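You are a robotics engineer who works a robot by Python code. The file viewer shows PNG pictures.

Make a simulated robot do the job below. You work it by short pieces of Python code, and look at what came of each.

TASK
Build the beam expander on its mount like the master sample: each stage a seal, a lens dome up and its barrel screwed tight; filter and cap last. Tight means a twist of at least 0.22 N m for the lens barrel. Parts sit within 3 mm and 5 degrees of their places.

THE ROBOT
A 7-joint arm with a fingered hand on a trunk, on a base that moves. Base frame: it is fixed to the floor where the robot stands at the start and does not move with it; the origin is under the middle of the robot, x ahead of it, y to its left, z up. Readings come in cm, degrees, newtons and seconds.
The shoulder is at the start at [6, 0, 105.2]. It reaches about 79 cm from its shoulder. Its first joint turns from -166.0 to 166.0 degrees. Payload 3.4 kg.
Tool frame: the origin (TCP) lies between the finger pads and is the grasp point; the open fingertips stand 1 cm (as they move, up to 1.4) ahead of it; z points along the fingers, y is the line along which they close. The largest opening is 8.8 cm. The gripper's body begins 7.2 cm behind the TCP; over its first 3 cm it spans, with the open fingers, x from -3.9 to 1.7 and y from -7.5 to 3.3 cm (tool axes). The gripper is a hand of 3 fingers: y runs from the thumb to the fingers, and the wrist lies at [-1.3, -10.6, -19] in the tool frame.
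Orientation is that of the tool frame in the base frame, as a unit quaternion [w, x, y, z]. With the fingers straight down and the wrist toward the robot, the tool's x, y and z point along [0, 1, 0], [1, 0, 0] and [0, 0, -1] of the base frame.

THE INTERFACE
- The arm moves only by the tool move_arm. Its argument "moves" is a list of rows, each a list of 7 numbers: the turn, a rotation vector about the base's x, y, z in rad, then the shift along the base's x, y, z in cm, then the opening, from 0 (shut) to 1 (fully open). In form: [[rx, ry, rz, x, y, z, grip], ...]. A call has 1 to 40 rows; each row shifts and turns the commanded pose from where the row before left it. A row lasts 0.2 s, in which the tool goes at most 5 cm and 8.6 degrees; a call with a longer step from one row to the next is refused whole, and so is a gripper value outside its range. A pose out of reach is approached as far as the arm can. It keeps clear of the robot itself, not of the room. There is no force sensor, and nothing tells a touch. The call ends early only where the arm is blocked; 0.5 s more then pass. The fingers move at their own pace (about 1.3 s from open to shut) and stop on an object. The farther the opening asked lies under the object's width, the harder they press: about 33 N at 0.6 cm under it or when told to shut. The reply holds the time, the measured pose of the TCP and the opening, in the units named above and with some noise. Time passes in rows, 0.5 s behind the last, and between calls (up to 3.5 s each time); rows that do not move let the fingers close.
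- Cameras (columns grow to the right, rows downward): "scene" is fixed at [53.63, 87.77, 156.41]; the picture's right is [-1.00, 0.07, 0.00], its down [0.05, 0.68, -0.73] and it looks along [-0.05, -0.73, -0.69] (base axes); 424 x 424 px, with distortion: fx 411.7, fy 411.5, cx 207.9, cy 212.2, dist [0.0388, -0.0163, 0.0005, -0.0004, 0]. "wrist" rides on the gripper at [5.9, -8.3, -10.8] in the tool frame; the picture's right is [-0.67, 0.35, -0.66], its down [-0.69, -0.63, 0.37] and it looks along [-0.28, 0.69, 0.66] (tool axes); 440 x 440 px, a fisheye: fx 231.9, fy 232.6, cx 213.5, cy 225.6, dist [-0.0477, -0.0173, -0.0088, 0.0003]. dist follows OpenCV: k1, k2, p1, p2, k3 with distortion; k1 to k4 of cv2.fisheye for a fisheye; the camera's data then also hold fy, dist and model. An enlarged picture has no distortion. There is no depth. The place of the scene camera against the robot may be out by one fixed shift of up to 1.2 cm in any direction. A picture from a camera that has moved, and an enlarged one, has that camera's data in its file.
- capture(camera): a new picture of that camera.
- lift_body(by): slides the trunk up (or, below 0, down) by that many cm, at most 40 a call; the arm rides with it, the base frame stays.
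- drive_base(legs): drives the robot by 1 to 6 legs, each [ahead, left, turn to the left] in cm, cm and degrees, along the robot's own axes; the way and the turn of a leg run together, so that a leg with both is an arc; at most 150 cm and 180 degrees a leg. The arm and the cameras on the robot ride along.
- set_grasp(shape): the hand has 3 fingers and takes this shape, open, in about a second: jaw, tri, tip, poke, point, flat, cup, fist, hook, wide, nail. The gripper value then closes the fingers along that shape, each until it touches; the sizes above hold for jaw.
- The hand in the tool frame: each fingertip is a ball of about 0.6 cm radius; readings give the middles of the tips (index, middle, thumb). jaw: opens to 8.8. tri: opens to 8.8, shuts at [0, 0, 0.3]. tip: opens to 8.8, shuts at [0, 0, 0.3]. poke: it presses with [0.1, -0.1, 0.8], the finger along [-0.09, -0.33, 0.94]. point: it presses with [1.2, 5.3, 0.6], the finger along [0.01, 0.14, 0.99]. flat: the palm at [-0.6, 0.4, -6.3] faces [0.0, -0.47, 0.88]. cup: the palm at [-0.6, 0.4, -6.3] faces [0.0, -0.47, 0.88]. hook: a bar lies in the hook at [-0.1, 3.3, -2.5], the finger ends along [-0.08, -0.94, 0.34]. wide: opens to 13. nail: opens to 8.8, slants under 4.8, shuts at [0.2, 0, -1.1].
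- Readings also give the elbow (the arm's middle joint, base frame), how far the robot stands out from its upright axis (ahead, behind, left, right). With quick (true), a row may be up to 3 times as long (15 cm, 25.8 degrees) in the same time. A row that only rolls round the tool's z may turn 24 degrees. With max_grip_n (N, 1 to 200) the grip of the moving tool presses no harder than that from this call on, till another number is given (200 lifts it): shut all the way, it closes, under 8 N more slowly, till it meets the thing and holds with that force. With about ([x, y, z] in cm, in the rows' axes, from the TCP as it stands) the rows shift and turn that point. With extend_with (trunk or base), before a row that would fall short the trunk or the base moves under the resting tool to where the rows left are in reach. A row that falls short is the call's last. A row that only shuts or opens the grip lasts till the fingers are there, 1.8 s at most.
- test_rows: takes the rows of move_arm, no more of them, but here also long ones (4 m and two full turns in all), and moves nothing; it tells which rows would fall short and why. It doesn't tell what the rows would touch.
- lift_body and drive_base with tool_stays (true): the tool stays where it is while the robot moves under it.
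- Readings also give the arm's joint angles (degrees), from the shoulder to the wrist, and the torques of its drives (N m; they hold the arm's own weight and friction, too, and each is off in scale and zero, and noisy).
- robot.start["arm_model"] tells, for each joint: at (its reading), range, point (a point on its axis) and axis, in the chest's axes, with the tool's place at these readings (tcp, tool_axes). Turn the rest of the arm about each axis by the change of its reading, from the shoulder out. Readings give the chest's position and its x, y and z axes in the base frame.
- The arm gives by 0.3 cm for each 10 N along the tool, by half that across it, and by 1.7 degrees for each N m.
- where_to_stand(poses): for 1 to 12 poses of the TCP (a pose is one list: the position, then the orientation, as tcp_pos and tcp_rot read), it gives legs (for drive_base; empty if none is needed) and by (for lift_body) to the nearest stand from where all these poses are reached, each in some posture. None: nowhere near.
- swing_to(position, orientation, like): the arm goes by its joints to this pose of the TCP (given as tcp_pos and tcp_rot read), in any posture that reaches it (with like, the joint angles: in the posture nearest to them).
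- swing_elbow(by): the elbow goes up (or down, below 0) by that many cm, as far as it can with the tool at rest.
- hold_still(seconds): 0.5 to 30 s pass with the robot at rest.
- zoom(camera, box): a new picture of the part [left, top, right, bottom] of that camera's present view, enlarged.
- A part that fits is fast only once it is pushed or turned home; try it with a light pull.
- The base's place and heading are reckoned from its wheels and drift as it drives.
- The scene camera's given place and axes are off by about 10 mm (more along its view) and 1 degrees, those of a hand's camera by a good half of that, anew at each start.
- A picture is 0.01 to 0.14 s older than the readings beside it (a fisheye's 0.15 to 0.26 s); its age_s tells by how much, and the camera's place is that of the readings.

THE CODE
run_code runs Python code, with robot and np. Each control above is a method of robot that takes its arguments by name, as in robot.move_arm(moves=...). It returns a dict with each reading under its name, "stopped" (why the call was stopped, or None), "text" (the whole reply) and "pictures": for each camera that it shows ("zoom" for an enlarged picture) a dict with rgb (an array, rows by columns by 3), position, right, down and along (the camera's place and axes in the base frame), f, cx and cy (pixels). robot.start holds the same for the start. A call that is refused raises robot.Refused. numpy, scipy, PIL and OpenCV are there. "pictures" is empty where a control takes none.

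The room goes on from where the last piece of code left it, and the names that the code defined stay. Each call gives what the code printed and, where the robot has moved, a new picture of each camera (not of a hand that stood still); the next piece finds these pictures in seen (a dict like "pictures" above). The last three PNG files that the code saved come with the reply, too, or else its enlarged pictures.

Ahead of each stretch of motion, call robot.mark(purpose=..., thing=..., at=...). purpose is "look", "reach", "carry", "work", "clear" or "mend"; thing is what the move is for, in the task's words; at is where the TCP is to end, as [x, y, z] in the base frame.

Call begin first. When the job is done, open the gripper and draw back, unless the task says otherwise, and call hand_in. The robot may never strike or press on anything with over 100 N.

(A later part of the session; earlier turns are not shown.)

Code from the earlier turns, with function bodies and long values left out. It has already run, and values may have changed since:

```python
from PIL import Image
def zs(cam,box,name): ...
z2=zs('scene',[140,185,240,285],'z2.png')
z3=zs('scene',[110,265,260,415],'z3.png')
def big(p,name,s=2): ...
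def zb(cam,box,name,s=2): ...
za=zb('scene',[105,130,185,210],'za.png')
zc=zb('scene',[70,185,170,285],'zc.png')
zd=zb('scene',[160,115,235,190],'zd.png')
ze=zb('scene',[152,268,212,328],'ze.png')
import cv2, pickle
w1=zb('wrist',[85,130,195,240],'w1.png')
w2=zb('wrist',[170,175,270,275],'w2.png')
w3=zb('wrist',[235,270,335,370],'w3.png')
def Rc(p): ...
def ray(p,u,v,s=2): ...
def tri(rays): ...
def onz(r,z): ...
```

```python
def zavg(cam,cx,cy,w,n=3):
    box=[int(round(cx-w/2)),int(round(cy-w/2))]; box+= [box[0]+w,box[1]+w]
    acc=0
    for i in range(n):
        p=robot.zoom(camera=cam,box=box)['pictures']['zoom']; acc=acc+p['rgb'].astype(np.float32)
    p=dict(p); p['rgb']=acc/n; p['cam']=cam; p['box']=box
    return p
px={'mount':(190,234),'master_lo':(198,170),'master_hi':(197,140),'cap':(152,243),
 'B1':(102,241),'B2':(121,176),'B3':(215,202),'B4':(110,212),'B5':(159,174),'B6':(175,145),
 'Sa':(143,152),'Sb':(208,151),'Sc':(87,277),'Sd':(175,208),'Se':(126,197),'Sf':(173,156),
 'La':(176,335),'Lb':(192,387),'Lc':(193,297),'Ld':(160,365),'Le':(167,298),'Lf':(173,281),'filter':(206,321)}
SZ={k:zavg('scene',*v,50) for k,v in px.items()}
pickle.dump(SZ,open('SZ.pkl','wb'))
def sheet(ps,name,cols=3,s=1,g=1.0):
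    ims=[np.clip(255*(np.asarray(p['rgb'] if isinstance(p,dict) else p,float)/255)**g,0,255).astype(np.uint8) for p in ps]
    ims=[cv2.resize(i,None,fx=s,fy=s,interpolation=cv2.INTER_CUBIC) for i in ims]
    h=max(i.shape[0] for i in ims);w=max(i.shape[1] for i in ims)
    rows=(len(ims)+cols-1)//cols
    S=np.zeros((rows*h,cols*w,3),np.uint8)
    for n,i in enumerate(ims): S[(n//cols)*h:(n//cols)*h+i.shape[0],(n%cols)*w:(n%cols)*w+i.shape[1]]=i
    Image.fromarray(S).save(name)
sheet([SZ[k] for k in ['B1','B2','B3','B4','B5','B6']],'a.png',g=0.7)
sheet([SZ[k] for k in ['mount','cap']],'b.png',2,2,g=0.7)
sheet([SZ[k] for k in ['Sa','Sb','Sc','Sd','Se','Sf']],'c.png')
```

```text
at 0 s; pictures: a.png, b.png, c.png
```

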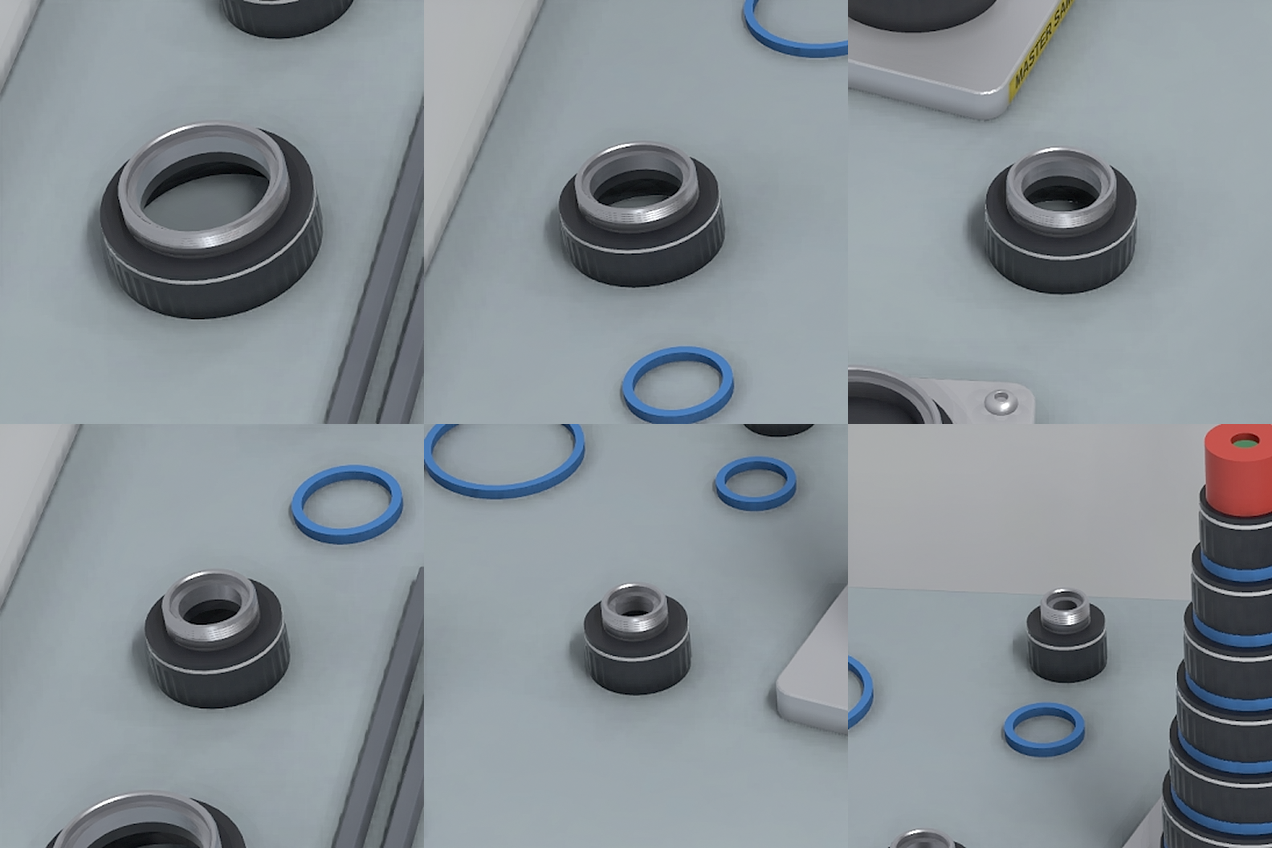

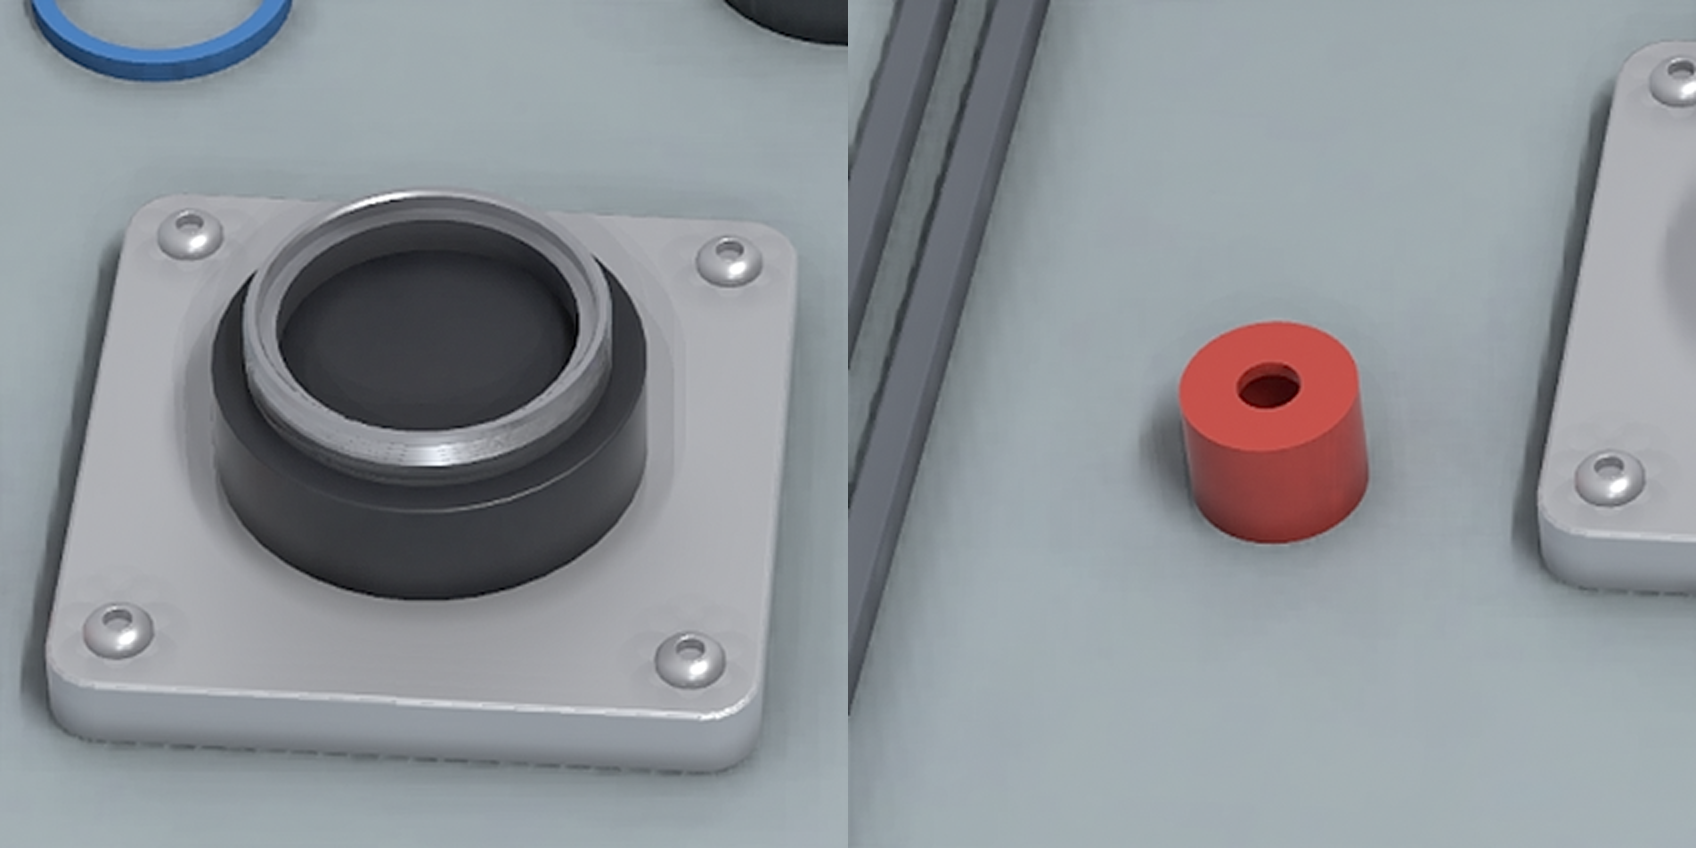

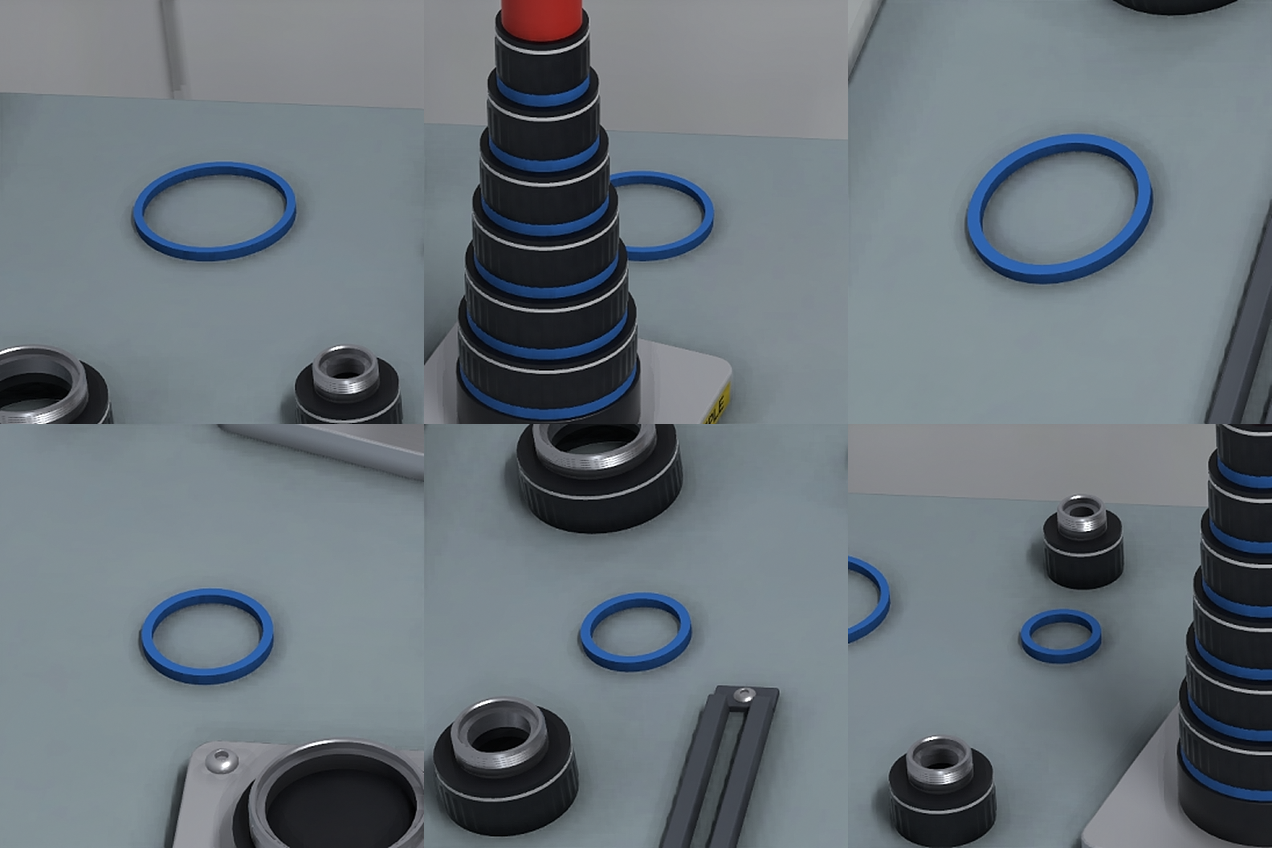

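```python
r=robot.capture(camera='wrist'); print(r['text'], r.keys())
lib = r'''
import numpy as np, cv2
from scipy.spatial.transform import Rotation as Rot
from scipy.optimize import least_squares
from scipy.ndimage import map_coordinates, gaussian_filter
from PIL import Image
def Rc(p):
    R=np.array([p['right'],p['down'],p['along']],float)
    U,_,Vt=np.linalg.svd(R); return U@Vt
def q2R(q): return Rot.from_quat([q[1],q[2],q[3],q[0]]).as_matrix()
def R2q(R):
    q=Rot.from_matrix(R).as_quat(); return [float(q[3]),float(q[0]),float(q[1]),float(q[2])]
def rv(v): return Rot.from_rotvec(np.asarray(v,float)).as_matrix()
def g(P,k,n=3): return np.array([P.get(k+str(i),0.0) for i in range(n)])
def campose(v,P):
    if '_R' not in v: v['_R']=Rc(v)
    R=v['_R']; o=np.array(v['position'],float)
    k='sc' if v['cam']=='scene' else 'wc'
    o=o+R.T@g(P,k+'t'); R=rv(np.radians(g(P,k+'r')))@R
    if v['cam']=='wrist' and 'st' in v:
        # base-frame correction of this stop (about the tcp), then of the stand
        s=v['st']; D=rv(np.radians(g(P,s+'r'))); c=np.array(v['tcp'])
        o=c+D@(o-c)+g(P,s+'t'); R=R@D.T
    if v['cam']=='wrist' and 'base' in v:
        s=v['base']; D=rv(np.radians(g(P,s+'r'))); c=np.array([54.,19.,85.])
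        o=c+D@(o-c)+g(P,s+'t'); R=R@D.T
    return o,R
def proj(v,X,P,pose=None):
    o,R=pose if pose is not None else campose(v,P)
    Y=(np.atleast_2d(X)-o)@R.T
    if v.get('model')=='fisheye':
        r=np.hypot(Y[:,0],Y[:,1]); th=np.arctan2(r,Y[:,2]); k=v['dist']
        td=th*(1+k[0]*th**2+k[1]*th**4+k[2]*th**6+k[3]*th**8)
        return np.c_[v['f']*td*Y[:,0]/r+v['cx'],v['fy']*td*Y[:,1]/r+v['cy']]
    x=Y[:,0]/Y[:,2];y=Y[:,1]/Y[:,2]
    if v.get('model')=='radial':
        k=v['dist'];r2=x*x+y*y;d=1+k[0]*r2+k[1]*r2*r2
        x,y=x*d+2*k[2]*x*y+k[3]*(r2+2*x*x),y*d+k[2]*(r2+2*y*y)+2*k[3]*x*y
    return np.c_[v['f']*x+v['cx'],v['f']*y+v['cy']]
def vray(v,u,w,P):
    o,R=campose(v,P); d=R.T@np.array([(u-v['cx'])/v['f'],(w-v['cy'])/v['f'],1.]); return o,d/np.linalg.norm(d)
def chan(v,c):
    if '_c' not in v: v['_c']={}
    if c not in v['_c']:
        I=np.asarray(v['rgb'],np.float32)
        if c=='y': J=255*(I.mean(2)/255)**0.6
        elif c=='b': J=(I[...,2]-I[...,0])*1.0
        elif c=='r': J=I[...,0]-I[...,1]
        elif c=='g': J=I[...,1]-I[...,0]
        elif c=='R': J=I[...,0]
        v['_c'][c]=gaussian_filter(J,0.7)
    return v['_c'][c]
class Arc:
    """circle: fn(P)->(centre,radius[,normal]); angles a0..a1 in degrees, 0 = toward the camera.
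       pol: +1 brighter outside, -1 darker outside, 0 any, 'ridge' a bright line"""
    def __init__(s,v,fn,a0,a1,pol=0,ch='y',n=None,w=1.0,thr=2.0,mask=None,name=''):
        s.v=v;s.fn=fn;s.pol=pol;s.ch=ch;s.w=w;s.thr=thr;s.mask=mask;s.name=name
        s.a=np.radians(np.linspace(a0,a1,n or max(6,int(abs(a1-a0)/5))))
    def X(s,P,dr=0,pose=None):
        r=s.fn(P);c=np.asarray(r[0],float);n=np.array([0,0,1.]) if len(r)<3 else np.asarray(r[2],float)/np.linalg.norm(r[2])
        o=(pose or campose(s.v,P))[0]; e=o-c;e=e-n*(e@n);e/=np.linalg.norm(e);f=np.cross(n,e)
        return c+(r[1]+dr)*(np.outer(np.cos(s.a),e)+np.outer(np.sin(s.a),f))
    def uv(s,P,pose=None):
        pose=pose or campose(s.v,P); return proj(s.v,s.X(P,0,pose),P,pose)
    def normals(s,P):
        u=s.uv(P); s.a=s.a+1e-3; t=s.uv(P)-u; s.a=s.a-1e-3
        n=np.c_[t[:,1],-t[:,0]];n/=np.linalg.norm(n,axis=1)[:,None]
        out=proj(s.v,s.X(P,0.01),P)-u
        return u,n*np.sign((n*out).sum(1))[:,None]
    def search(s,P,rng):
        u,n=s.normals(P); J=chan(s.v,s.ch); st=0.25
        t=np.arange(-rng-1,rng+1.01,st); tg=np.c_[-n[:,1],n[:,0]]
        pr=0
        for q in (-1.5,0,1.5):
            pts=u[:,None,:]+t[None,:,None]*n[:,None,:]+q*tg[:,None,:]-0.5
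            pr=pr+map_coordinates(J,[pts[...,1],pts[...,0]],order=1,mode='nearest')/3
        if s.pol=='ridge':
            G=gaussian_filter(pr,(0,4))-gaussian_filter(pr,(0,12))
        else:
            G=np.gradient(gaussian_filter(pr,(0,2)),st,axis=1); G=np.abs(G) if s.pol==0 else G*s.pol
        Gw=G*np.exp(-0.5*(t/(1.2*rng))**2)
        i=np.argmax(Gw[:,3:-3],1)+3; k=np.arange(len(u))
        for _ in range(6):
            i=np.clip(i+(G[k,i+1]>G[k,i])-(G[k,i-1]>G[k,i]),2,len(t)-3)
        a,b,c=G[k,i-1],G[k,i],G[k,i+1]; d=np.clip(0.5*(a-c)/np.minimum(a-2*b+c,-1e-6),-1,1)
        off=t[i]+d*st; s.e=u+off[:,None]*n; s.n=n
        H,W=J.shape
        s.ok=(b>s.thr)&(abs(off)<=rng)&(s.e>3).all(1)&(s.e[:,0]<W-3)&(s.e[:,1]<H-3)
        if s.mask is not None: s.ok&=s.mask(s.e)
    def res(s,P,pose=None): return (((s.uv(P,pose)-s.e)*s.n).sum(1)*s.w)[s.ok]
class Seg(Arc):
    """line fn(P)->(A,B); pol +1: brighter on the right-hand side in the picture going A->B"""
    def __init__(s,v,fn,pol=0,ch='y',n=20,w=1.0,thr=2.0,mask=None,name='',t0=0.08,t1=0.92):
        s.v=v;s.fn=fn;s.pol=pol;s.ch=ch;s.w=w;s.thr=thr;s.mask=mask;s.name=name;s.a=np.linspace(t0,t1,n)
    def X(s,P,dr=0,pose=None):
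        A,B=s.fn(P);A=np.asarray(A,float);B=np.asarray(B,float);return A+np.outer(s.a,B-A)
    def normals(s,P):
        u=s.uv(P); s.a=s.a+1e-3; t=s.uv(P)-u; s.a=s.a-1e-3
        n=np.c_[-t[:,1],t[:,0]];n/=np.linalg.norm(n,axis=1)[:,None]; return u,n
class Side(Seg):
    """silhouette of a cylinder fn(P)->(bottom centre, top centre, radius); side +-1; pol +1 brighter outside"""
    def __init__(s,v,fn,side,pol=0,**k):
        k.setdefault('n',10); Seg.__init__(s,v,fn,pol,**k); s.side=side
    def X(s,P,dr=0,pose=None):
        A,B,r=s.fn(P);A=np.asarray(A,float);B=np.asarray(B,float);n=(B-A)/np.linalg.norm(B-A)
        o=(pose or campose(s.v,P))[0];e=o-A;e-=n*(e@n);D=np.linalg.norm(e);e/=D;f=np.cross(n,e);a=np.arccos(min(r/D,0.999))*s.side
        return A+(r+dr)*(np.cos(a)*e+np.sin(a)*f)+np.outer(s.a,B-A)
    normals=Arc.normals
class Pt:
    def __init__(s,v,fn,uv,w=1.0,name=''): s.v=v;s.fn=fn;s.e=np.array([uv],float);s.w=w;s.ok=np.array([True]);s.name=name
    def search(s,P,rng): pass
    def uv(s,P,pose=None): return proj(s.v,s.fn(P),P,pose)
    def res(s,P,pose=None): return (s.uv(P,pose)-s.e)[0]*s.w
class Spy(dict):
    def __init__(s,d): dict.__init__(s,d); s.used=set()
    def __getitem__(s,k): s.used.add(k); return dict.__getitem__(s,k)
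    def get(s,k,d=None): s.used.add(k); return dict.get(s,k,d)
def fit(obs,P,free,rngs=(6,3,2),prior=None,verbose=True,fs=0.6,sd=False):
    prior=prior or {}; P=dict(P)
    for k in free: P.setdefault(k,0.0)
    idx={k:i for i,k in enumerate(free)}
    dep=[]
    for o in obs:
        S=Spy(P); o.uv(S); dep.append([k for k in S.used if k in idx])
    for rng in rngs:
        if rng:
            for o in obs: o.search(P,rng)
        for it in range(4):
            H=np.zeros((len(free),)*2);b=np.zeros(len(free));allr=[]
            for o,dk in zip(obs,dep):
                r0=o.res(P)
                if not len(r0): continue
                allr.append(r0)
                if not dk: continue
                J=np.zeros((len(r0),len(dk)))
                for j,k in enumerate(dk):
                    x=P[k];P[k]=x+1e-4;J[:,j]=(o.res(P)-r0)/1e-4;P[k]=x
                w=1/(1+(r0/(fs*max(1,(rng or 1)/2.5)))**2) if not isinstance(o,Pt) else np.ones(len(r0))
                ii=[idx[k] for k in dk]
                H[np.ix_(ii,ii)]+=J.T@(J*w[:,None]);b[ii]+=J.T@(w*r0)
            for k,(m,s_) in prior.items():
                if k in idx: H[idx[k],idx[k]]+=1/s_**2;b[idx[k]]+=(P[k]-m)/s_**2
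            H+=np.eye(len(free))*1e-3
            d=-np.linalg.solve(H,b)
            for k,i in idx.items(): P[k]+=float(d[i])
            if abs(d).max()<1e-4: break
    allr=np.concatenate([o.res(P) for o in obs])
    if verbose: print('n',len(allr),'med|r| %.2f'%np.median(abs(allr)),'out %.0f%%'%(100*np.mean(abs(allr)>1.5)))
    if sd:
        C=np.sqrt(np.diag(np.linalg.inv(H))); P['_sd']={k:float(C[i]) for k,i in idx.items()}
    return P
def overlay(v,obs,P,s=2,gam=0.7,pts=True):
    I=np.clip(255*(np.asarray(v['rgb'],float).clip(0,255)/255)**gam,0,255).astype(np.uint8)
    I=np.ascontiguousarray(cv2.resize(I,None,fx=s,fy=s,interpolation=cv2.INTER_CUBIC))
    for o in obs:
        if o.v is not v: continue
        for u in o.uv(P):
            if np.isfinite(u).all() and abs(u).max()<5000: cv2.circle(I,(int(u[0]*s),int(u[1]*s)),1,(255,255,0),-1)
        if pts and hasattr(o,'e'):
            for u in o.e[o.ok]:
                if 0<=u[0]*s<I.shape[1] and 0<=u[1]*s<I.shape[0]: I[int(u[1]*s),int(u[0]*s)]=(255,0,0)
    return I
'''
open('lib.py','w').write(lib); exec(lib)
P={'zt':84.5}
def xy(P,k): return np.array([P[k+'x'],P[k+'y']])
def C(P,k,z): return np.array([P[k+'x'],P[k+'y'],z])
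init={'Sa':(215,211,81),'Sb':(213,215,76),'Sc':(212,208,93),'Sd':(207,212,66),'Se':(212,208,56),'Sf':(213,212,41)}
def seal_obs(v,k,base=lambda P:P['zt'],mask=None):
    top=lambda P,r:(C(P,k,base(P)+P['hs']),P[k+r]); bot=lambda P,r:(C(P,k,base(P)),P[k+r])
    return [Arc(v,lambda P:top(P,'ro'),95,265,1,'R',mask=mask),Arc(v,lambda P:bot(P,'ro'),-80,80,1,'R',mask=mask),
            Arc(v,lambda P:top(P,'ri'),-65,65,-1,'R',mask=mask),Arc(v,lambda P:bot(P,'ri'),120,240,-1,'R',mask=mask)]
P['hs']=0.35
obs=[];free=['hs']
for k,(u,w,r) in init.items():
    v=SZ[k];X=onz(vray(v,u,w,P),84.7);P[k+'x'],P[k+'y']=X[:2]
    P[k+'ro']=r/v['f']*((X-v['position'])@v['along']);P[k+'ri']=P[k+'ro']-0.3
    obs+=seal_obs(v,k,mask=(lambda e:e[:,0]>207) if k=='Sb' else None);free+=[k+s for s in ('x','y','ro','ri')]
P=fit(obs,P,free)
for k in init: print(k,xy(P,k),2*P[k+'ro'],2*P[k+'ri'])
print(P['hs'])
sheet([overlay(SZ[k],obs,P,2)[200:650,150:700] for k in init],'a.png')
sobs=obs
```

```text
taken dict_keys(['stopped', 'text', 'taken', 'pictures'])
n 642 med|r| 0.20 out 1%
Sa [ 65.914 -15.986] 5.677635625939746 4.982569693585479
Sb [ 46.286 -14.899] 5.03848198632239 4.369951715042823
Sc [75.972 30.255] 4.583534051217513 3.9190245071383507
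Sd [56.845  9.59 ] 3.9764731052218663 3.3088325448737437
Se [69.573  4.198] 3.4016140878631593 2.7304152755024576
Sf [ 57.014 -13.259] 2.808311681636683 2.1339466310716646
0.33628061302819495
at 0 s; pictures: a.png
```

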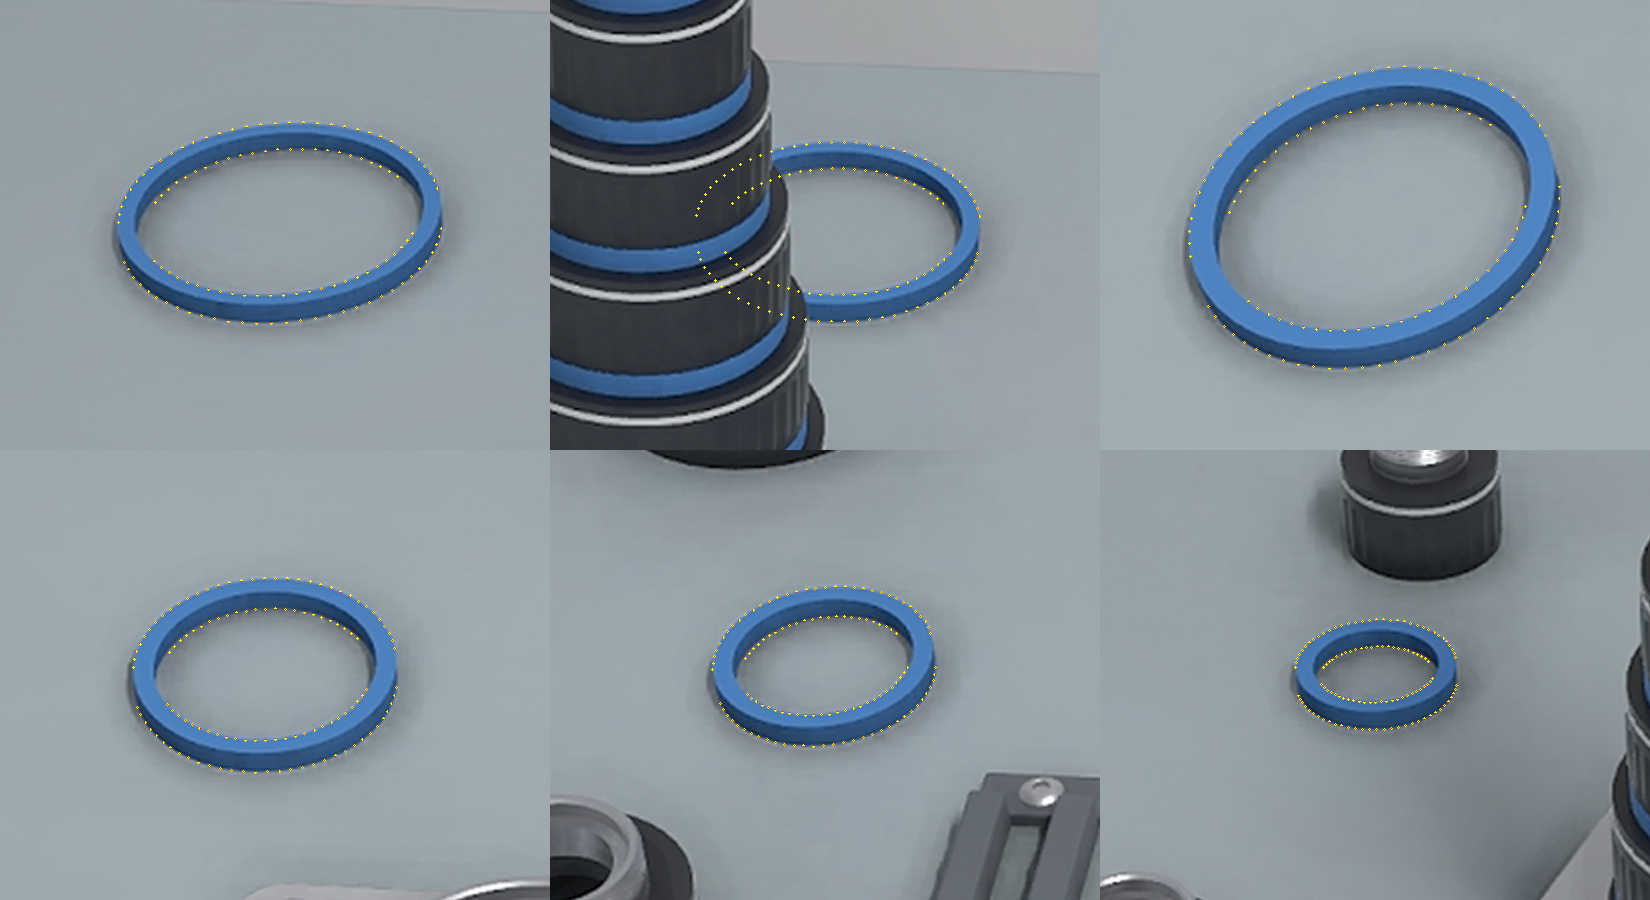

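```python
sheet([SZ[k] for k in ['La','Lb','Lc','Ld','Le','Lf']],'a.png',g=0.7)
sheet([SZ[k]['rgb'][90:340,90:340] for k in ['B1','B3','B6']]+[SZ['filter']['rgb'][90:340,90:340]],'b.png',2,3,g=0.7)
sheet([SZ[k] for k in ['master_lo','master_hi']],'c.png',2,2,g=0.7)
```

```text
at 0 s; pictures: a.png, b.png, c.png
```

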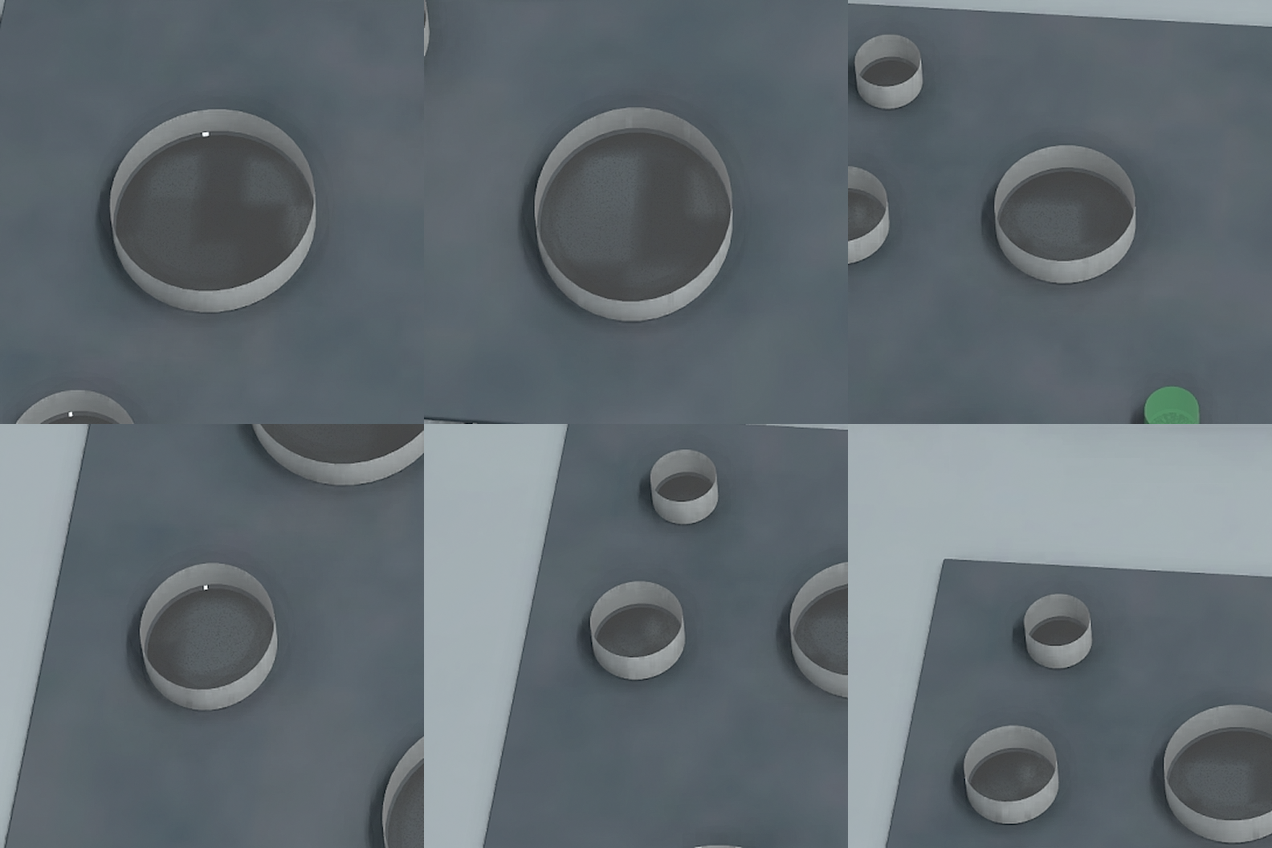

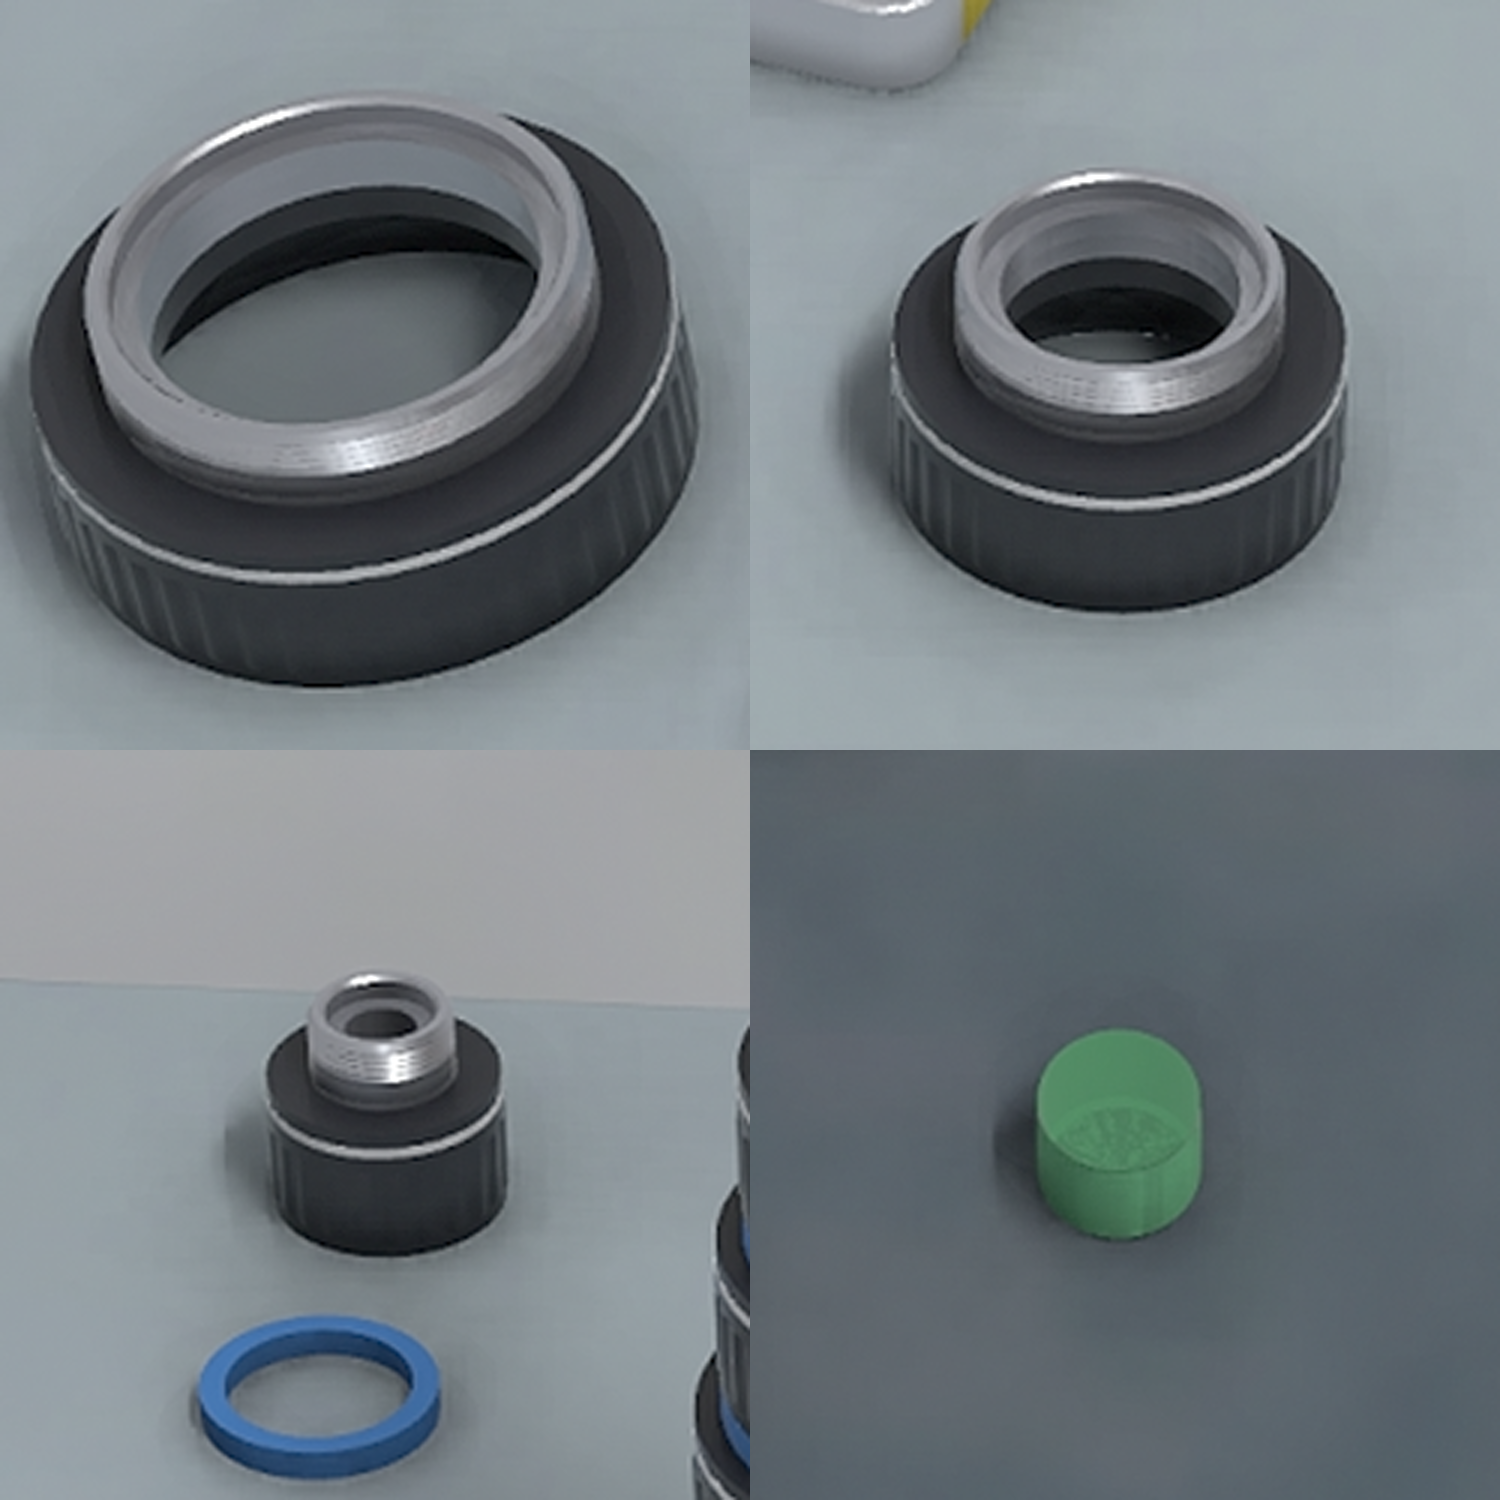

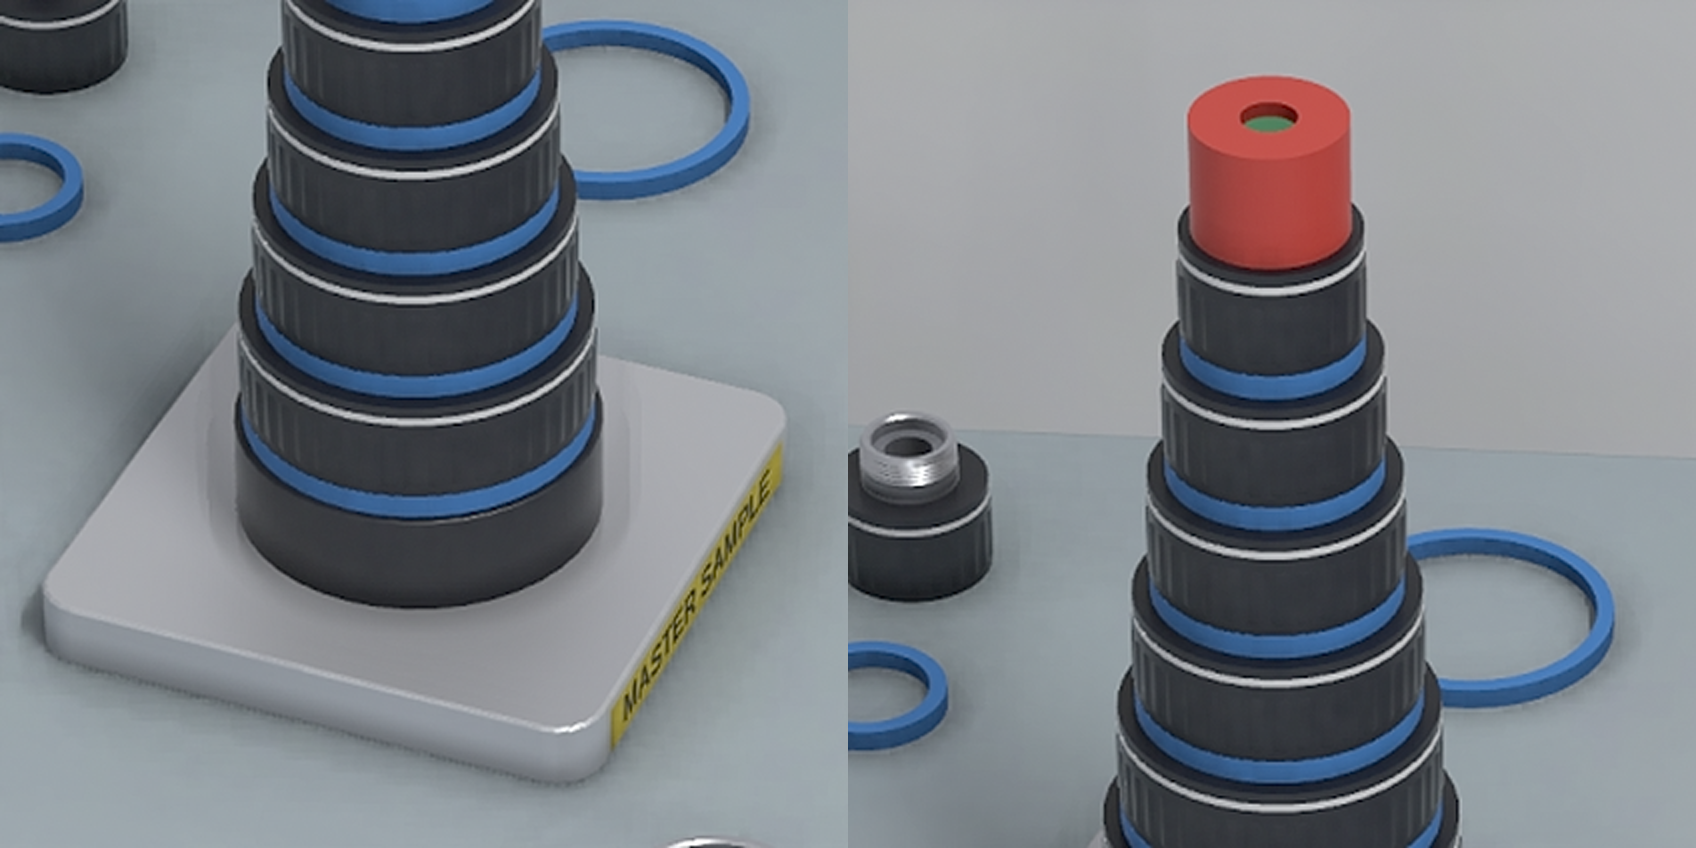

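```python
for a,b in zip('abcdef','123456'):
    SZ['S'+b]=SZ['S'+a]; SZ['L'+b]=SZ['L'+a]
    for s in ('x','y','ro','ri'): P['S'+b+s]=P['S'+a+s]
P.update(hm=0.1,hl=0.8,hb=1.95,hw=1.75,hn=2.9,hc=2.2,hf=0.85)
def lens_obs(v,k,base=lambda P:P['zt']+P['hm'],hk='hl'):
    top=lambda P:(C(P,k,base(P)+P[hk]),P[k+'r']); bot=lambda P:(C(P,k,base(P)),P[k+'r'])
    return [Arc(v,top,100,260,-1,thr=1.5),Arc(v,bot,-75,75,-1),Arc(v,top,-65,65,1)]
def barrel_obs(v,k,base=lambda P:P['zt']):
    return [Arc(v,lambda P:(C(P,k,base(P)),P[k+'r']),-80,80,1),Arc(v,lambda P:(C(P,k,base(P)+P['hw']),P[k+'r']),-65,65,'ridge'),
            Arc(v,lambda P:(C(P,k,base(P)+P['hb']),P[k+'r']),95,125,1),Arc(v,lambda P:(C(P,k,base(P)+P['hb']),P[k+'r']),-125,-95,1)]
def cyl_obs(v,k,base,hk,ch):
    return [Arc(v,lambda P:(C(P,k,base(P)+P[hk]),P[k+'r']),100,260,-1,ch),Arc(v,lambda P:(C(P,k,base(P)),P[k+'r']),-80,80,-1,ch)]
def seed(k,v,u,w,z,r):
    X=onz(vray(v,u,w,P),z);P[k+'x'],P[k+'y']=X[:2];P[k+'r']=r/v['f']*((X-v['position'])@v['along'])
obs=[];free=['hl','hb','hw','hc','hf']
for k,(u,w,r) in {'L1':(213,211,102),'L2':(210,214,98),'L3':(217,214,70),'L4':(208,212,68),'L5':(213,206,47),'L6':(209,207,33)}.items():
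    seed(k,SZ[k],u,w,85.0,r); obs+=lens_obs(SZ[k],k); free+=[k+'x',k+'y',k+'r']
for k,(u,w,r) in {'B1':(211,221,110),'B2':(218,218,82),'B3':(213,226,76),'B4':(217,216,72),'B5':(213,217,53),'B6':(219,218,40)}.items():
    seed(k,SZ[k],u,w,85.45,r); obs+=barrel_obs(SZ[k],k); free+=[k+'x',k+'y',k+'r']
seed('cap',SZ['cap'],212,216,85.6,45); obs+=cyl_obs(SZ['cap'],'cap',lambda P:P['zt'],'hc','r'); free+=['capx','capy','capr']
seed('F',SZ['filter'],213,218,85.0,27); obs+=cyl_obs(SZ['filter'],'F',lambda P:P['zt']+P['hm'],'hf','g'); free+=['Fx','Fy','Fr']
P=fit(obs,P,free,(9,6,3,2))
for k in ['L1','L2','L3','L4','L5','L6','B1','B2','B3','B4','B5','B6','cap','F']: print(k,xy(P,k),round(2*P[k+'r'],3))
print({k:round(P[k],3) for k in free[:5]})
sheet([overlay(SZ[k],obs,P,2)[170:670,170:670] for k in ['B1','B2','B3','B4','B5','B6']],'a.png')
sheet([overlay(SZ[k],obs,P,2)[170:670,170:670] for k in ['L1','L2','L3','L4','L5','L6','cap','filter']],'b.png',4)
pobs=obs;pfree=free
```

```text
n 1075 med|r| 0.13 out 0%
L1 [56.836 45.878] 4.575
L2 [54.247 56.086] 4.005
L3 [53.142 37.552] 3.4
L4 [59.885 51.706] 2.833
L5 [58.586 37.21 ] 2.231
L6 [57.411 32.951] 1.646
B1 [73.76  20.861] 5.749
B2 [71.222 -3.491] 5.14
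B3 [46.372  9.234] 4.57
B4 [72.785 10.944] 3.997
B5 [60.923 -3.643] 3.399
B6 [ 56.136 -17.657] 2.809
cap [62.102 22.262] 2.428
F [50.934 43.482] 1.262
{'hl': 0.918, 'hb': 1.67, 'hw': 1.475, 'hc': 1.848, 'hf': 0.911}
at 0 s; pictures: a.png, b.png
```

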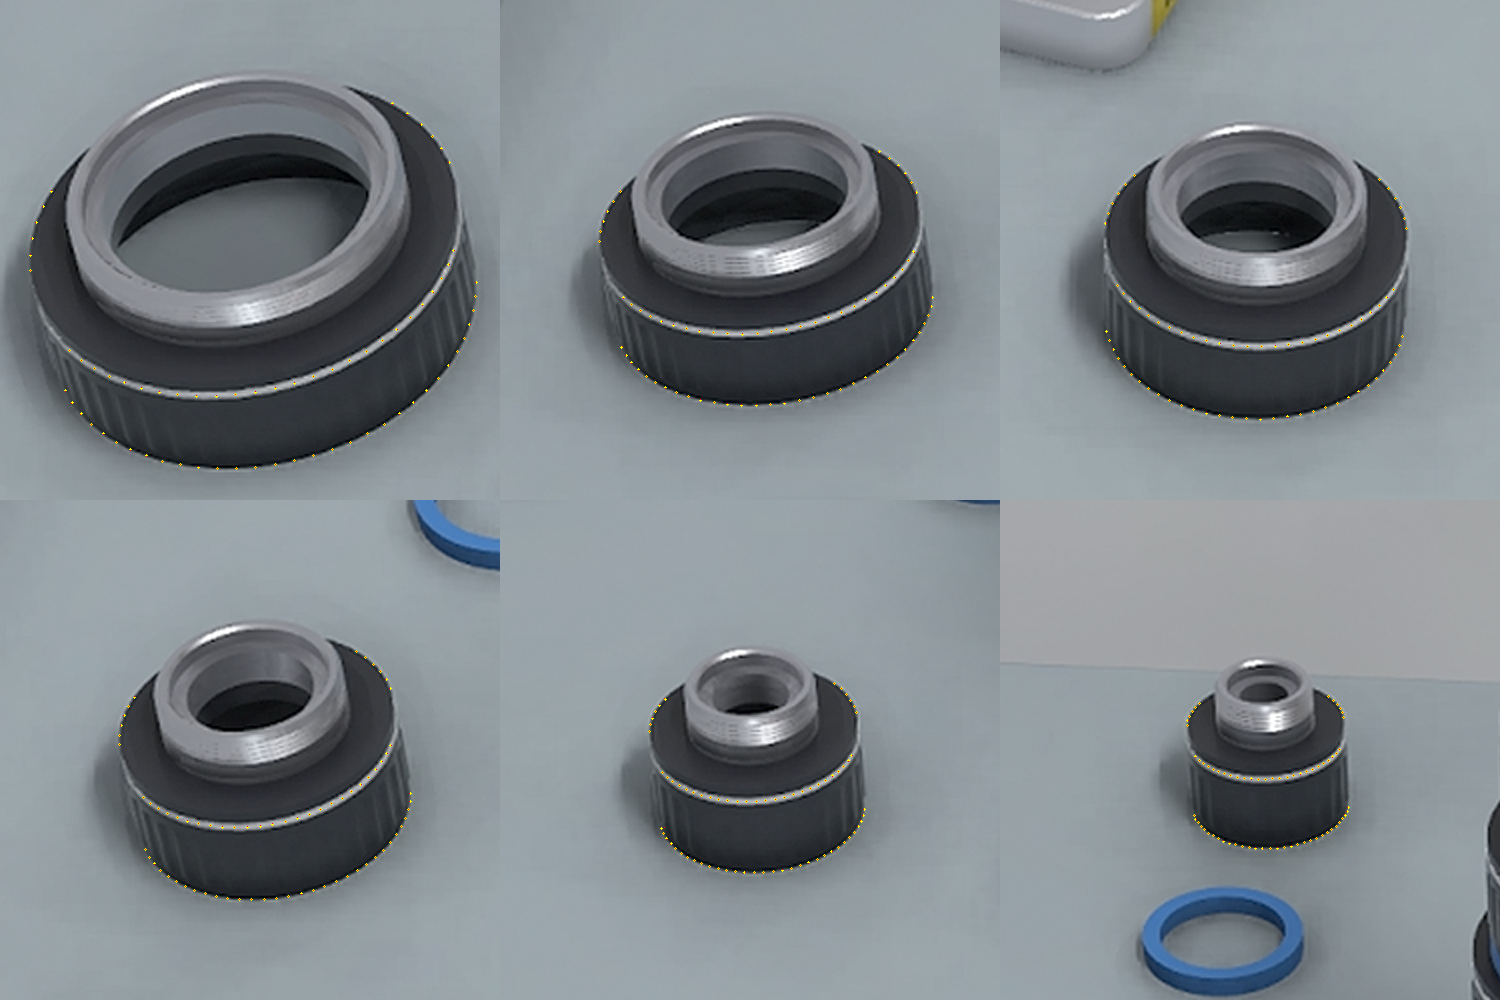

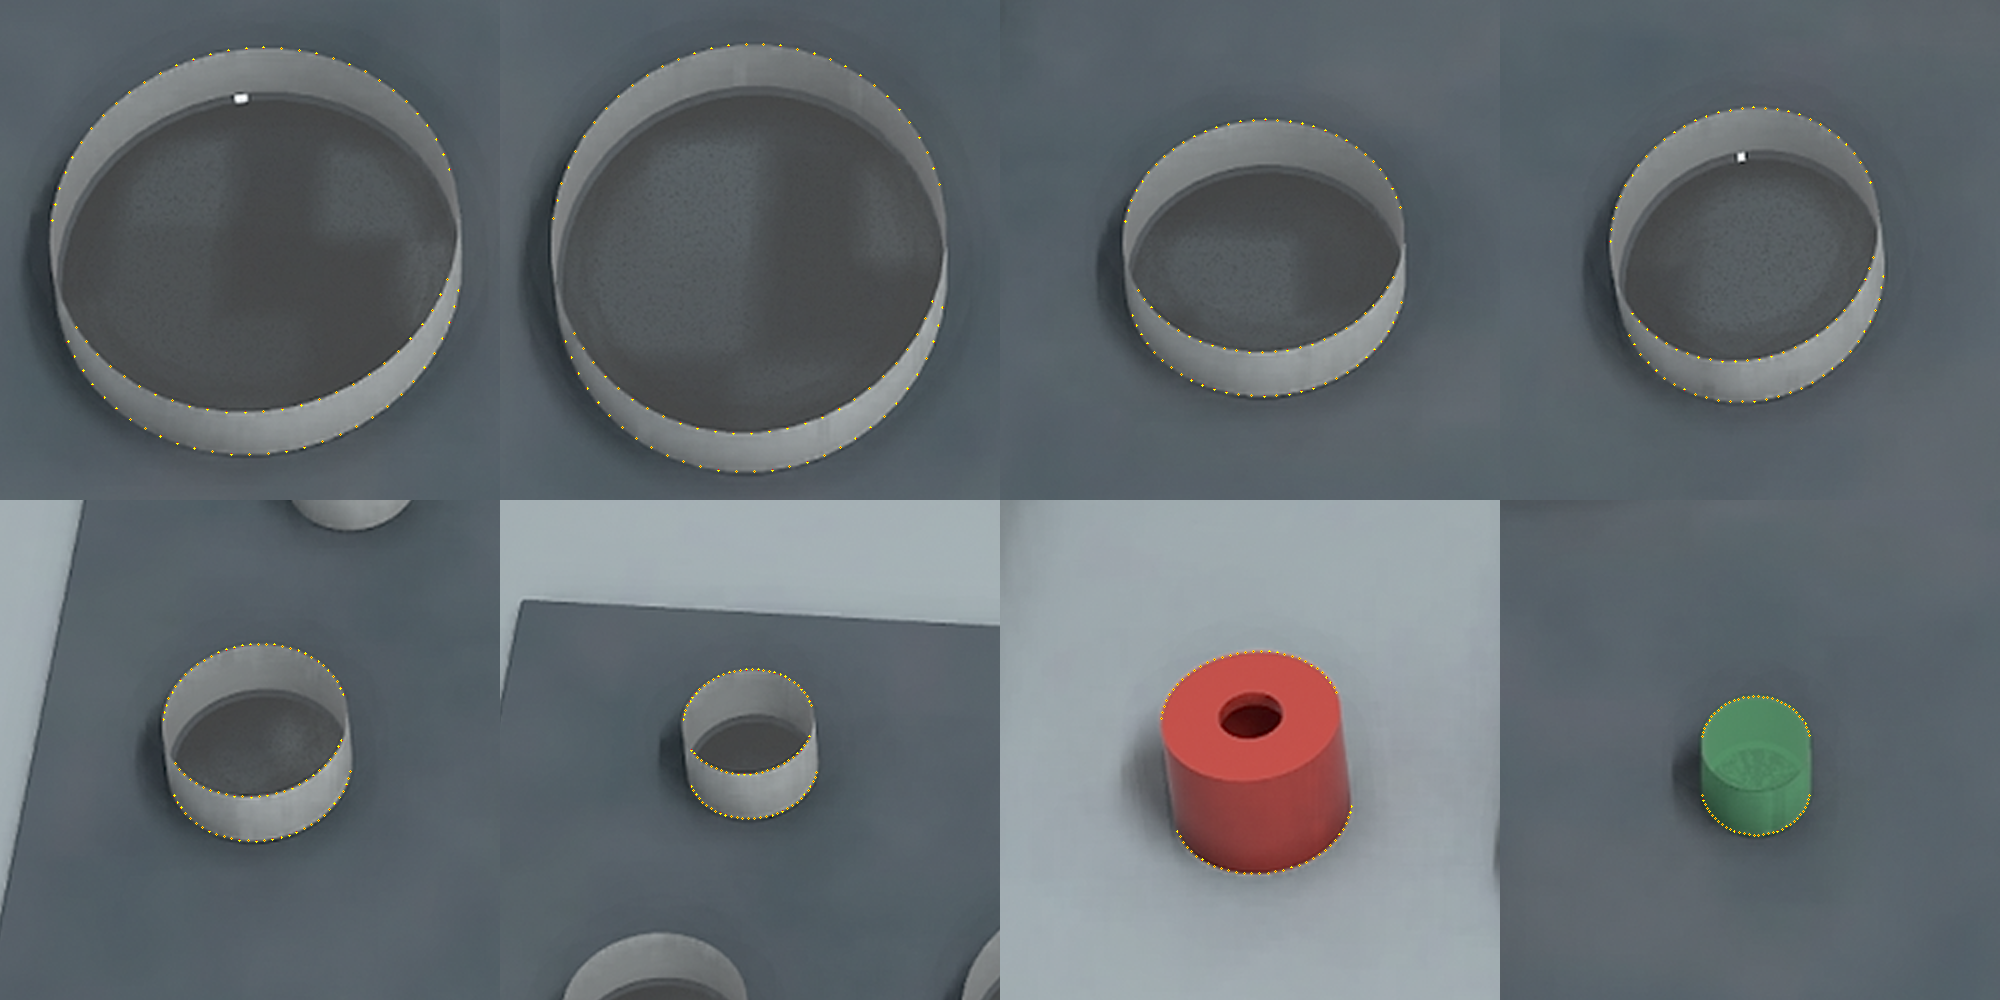

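```python
P.update(hp=1.0,hmb=2.7,hnk=0.95,pitch=2.02,M0r=2.97,N0r=2.48,N0i=2.33,N0b=2.03,dseat=0.25)
seed('M',SZ['mount'],215,217,85.5,108); P['M0r']=P['Mr']
seed('Q',SZ['master_lo'],210,253,85.5,92)
def mount_obs(v,k='M'):
    return [Arc(v,lambda P:(C(P,k,P['zt']+P['hp']),P['M0r']),-80,80,1),
            Arc(v,lambda P:(C(P,k,P['zt']+P['hmb']),P['M0r']),95,120,1),Arc(v,lambda P:(C(P,k,P['zt']+P['hmb']),P['M0r']),-120,-95,1),
            Arc(v,lambda P:(C(P,k,P['zt']+P['hmb']),P['M0r']),-25,25,'ridge',thr=0.5)]
mobs=mount_obs(SZ['mount'])
P=fit(mobs,P,['Mx','My','M0r','hmb'],(9,5,2))
print(xy(P,'M'),P['M0r']*2,P['hmb'])
qobs=[Arc(SZ['master_lo'],lambda P:(C(P,'Q',P['zt']+P['hp']),P['M0r']),-80,80,1)]
P=fit(qobs,P,['Qx','Qy'],(9,5,2))
for i in range(1,7):
    v=SZ['master_lo'] if i<4 else SZ['master_hi']
    zb_=lambda P,i=i:P['zt']+P['hmb']+P['hs']+(i-1)*P['pitch']
    qobs+=[Arc(v,lambda P,i=i,zb_=zb_:(C(P,'Q',zb_(P)+P['hw']),P['B%dr'%i]),-65,65,'ridge')]
    qobs+=[Arc(v,lambda P,i=i,zb_=zb_:(C(P,'Q',zb_(P)),P['S%dro'%i]),-65,65,1,'b')]
P['hq']=16.6
qobs+=[Arc(SZ['master_hi'],lambda P:(C(P,'Q',P['zt']+P['hq']),P['capr']),100,260,-1,'r')]
P=fit(qobs,P,['Qx','Qy','pitch','hq'],(9,5,2))
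print(xy(P,'Q'),P['pitch'],P['hq'])
sheet([overlay(SZ[k],mobs+qobs,P,2) for k in ['mount','master_lo','master_hi']],'a.png')
```

```text
n 54 med|r| 0.33 out 2%
[53.116 20.254] 5.97745546096423 2.8011972779659597
n 32 med|r| 0.29 out 0%
n 355 med|r| 0.26 out 5%
[50.181 -3.055] 2.1570618685934457 16.61675625765106
at 0 s; pictures: none, as the robot has not moved
```

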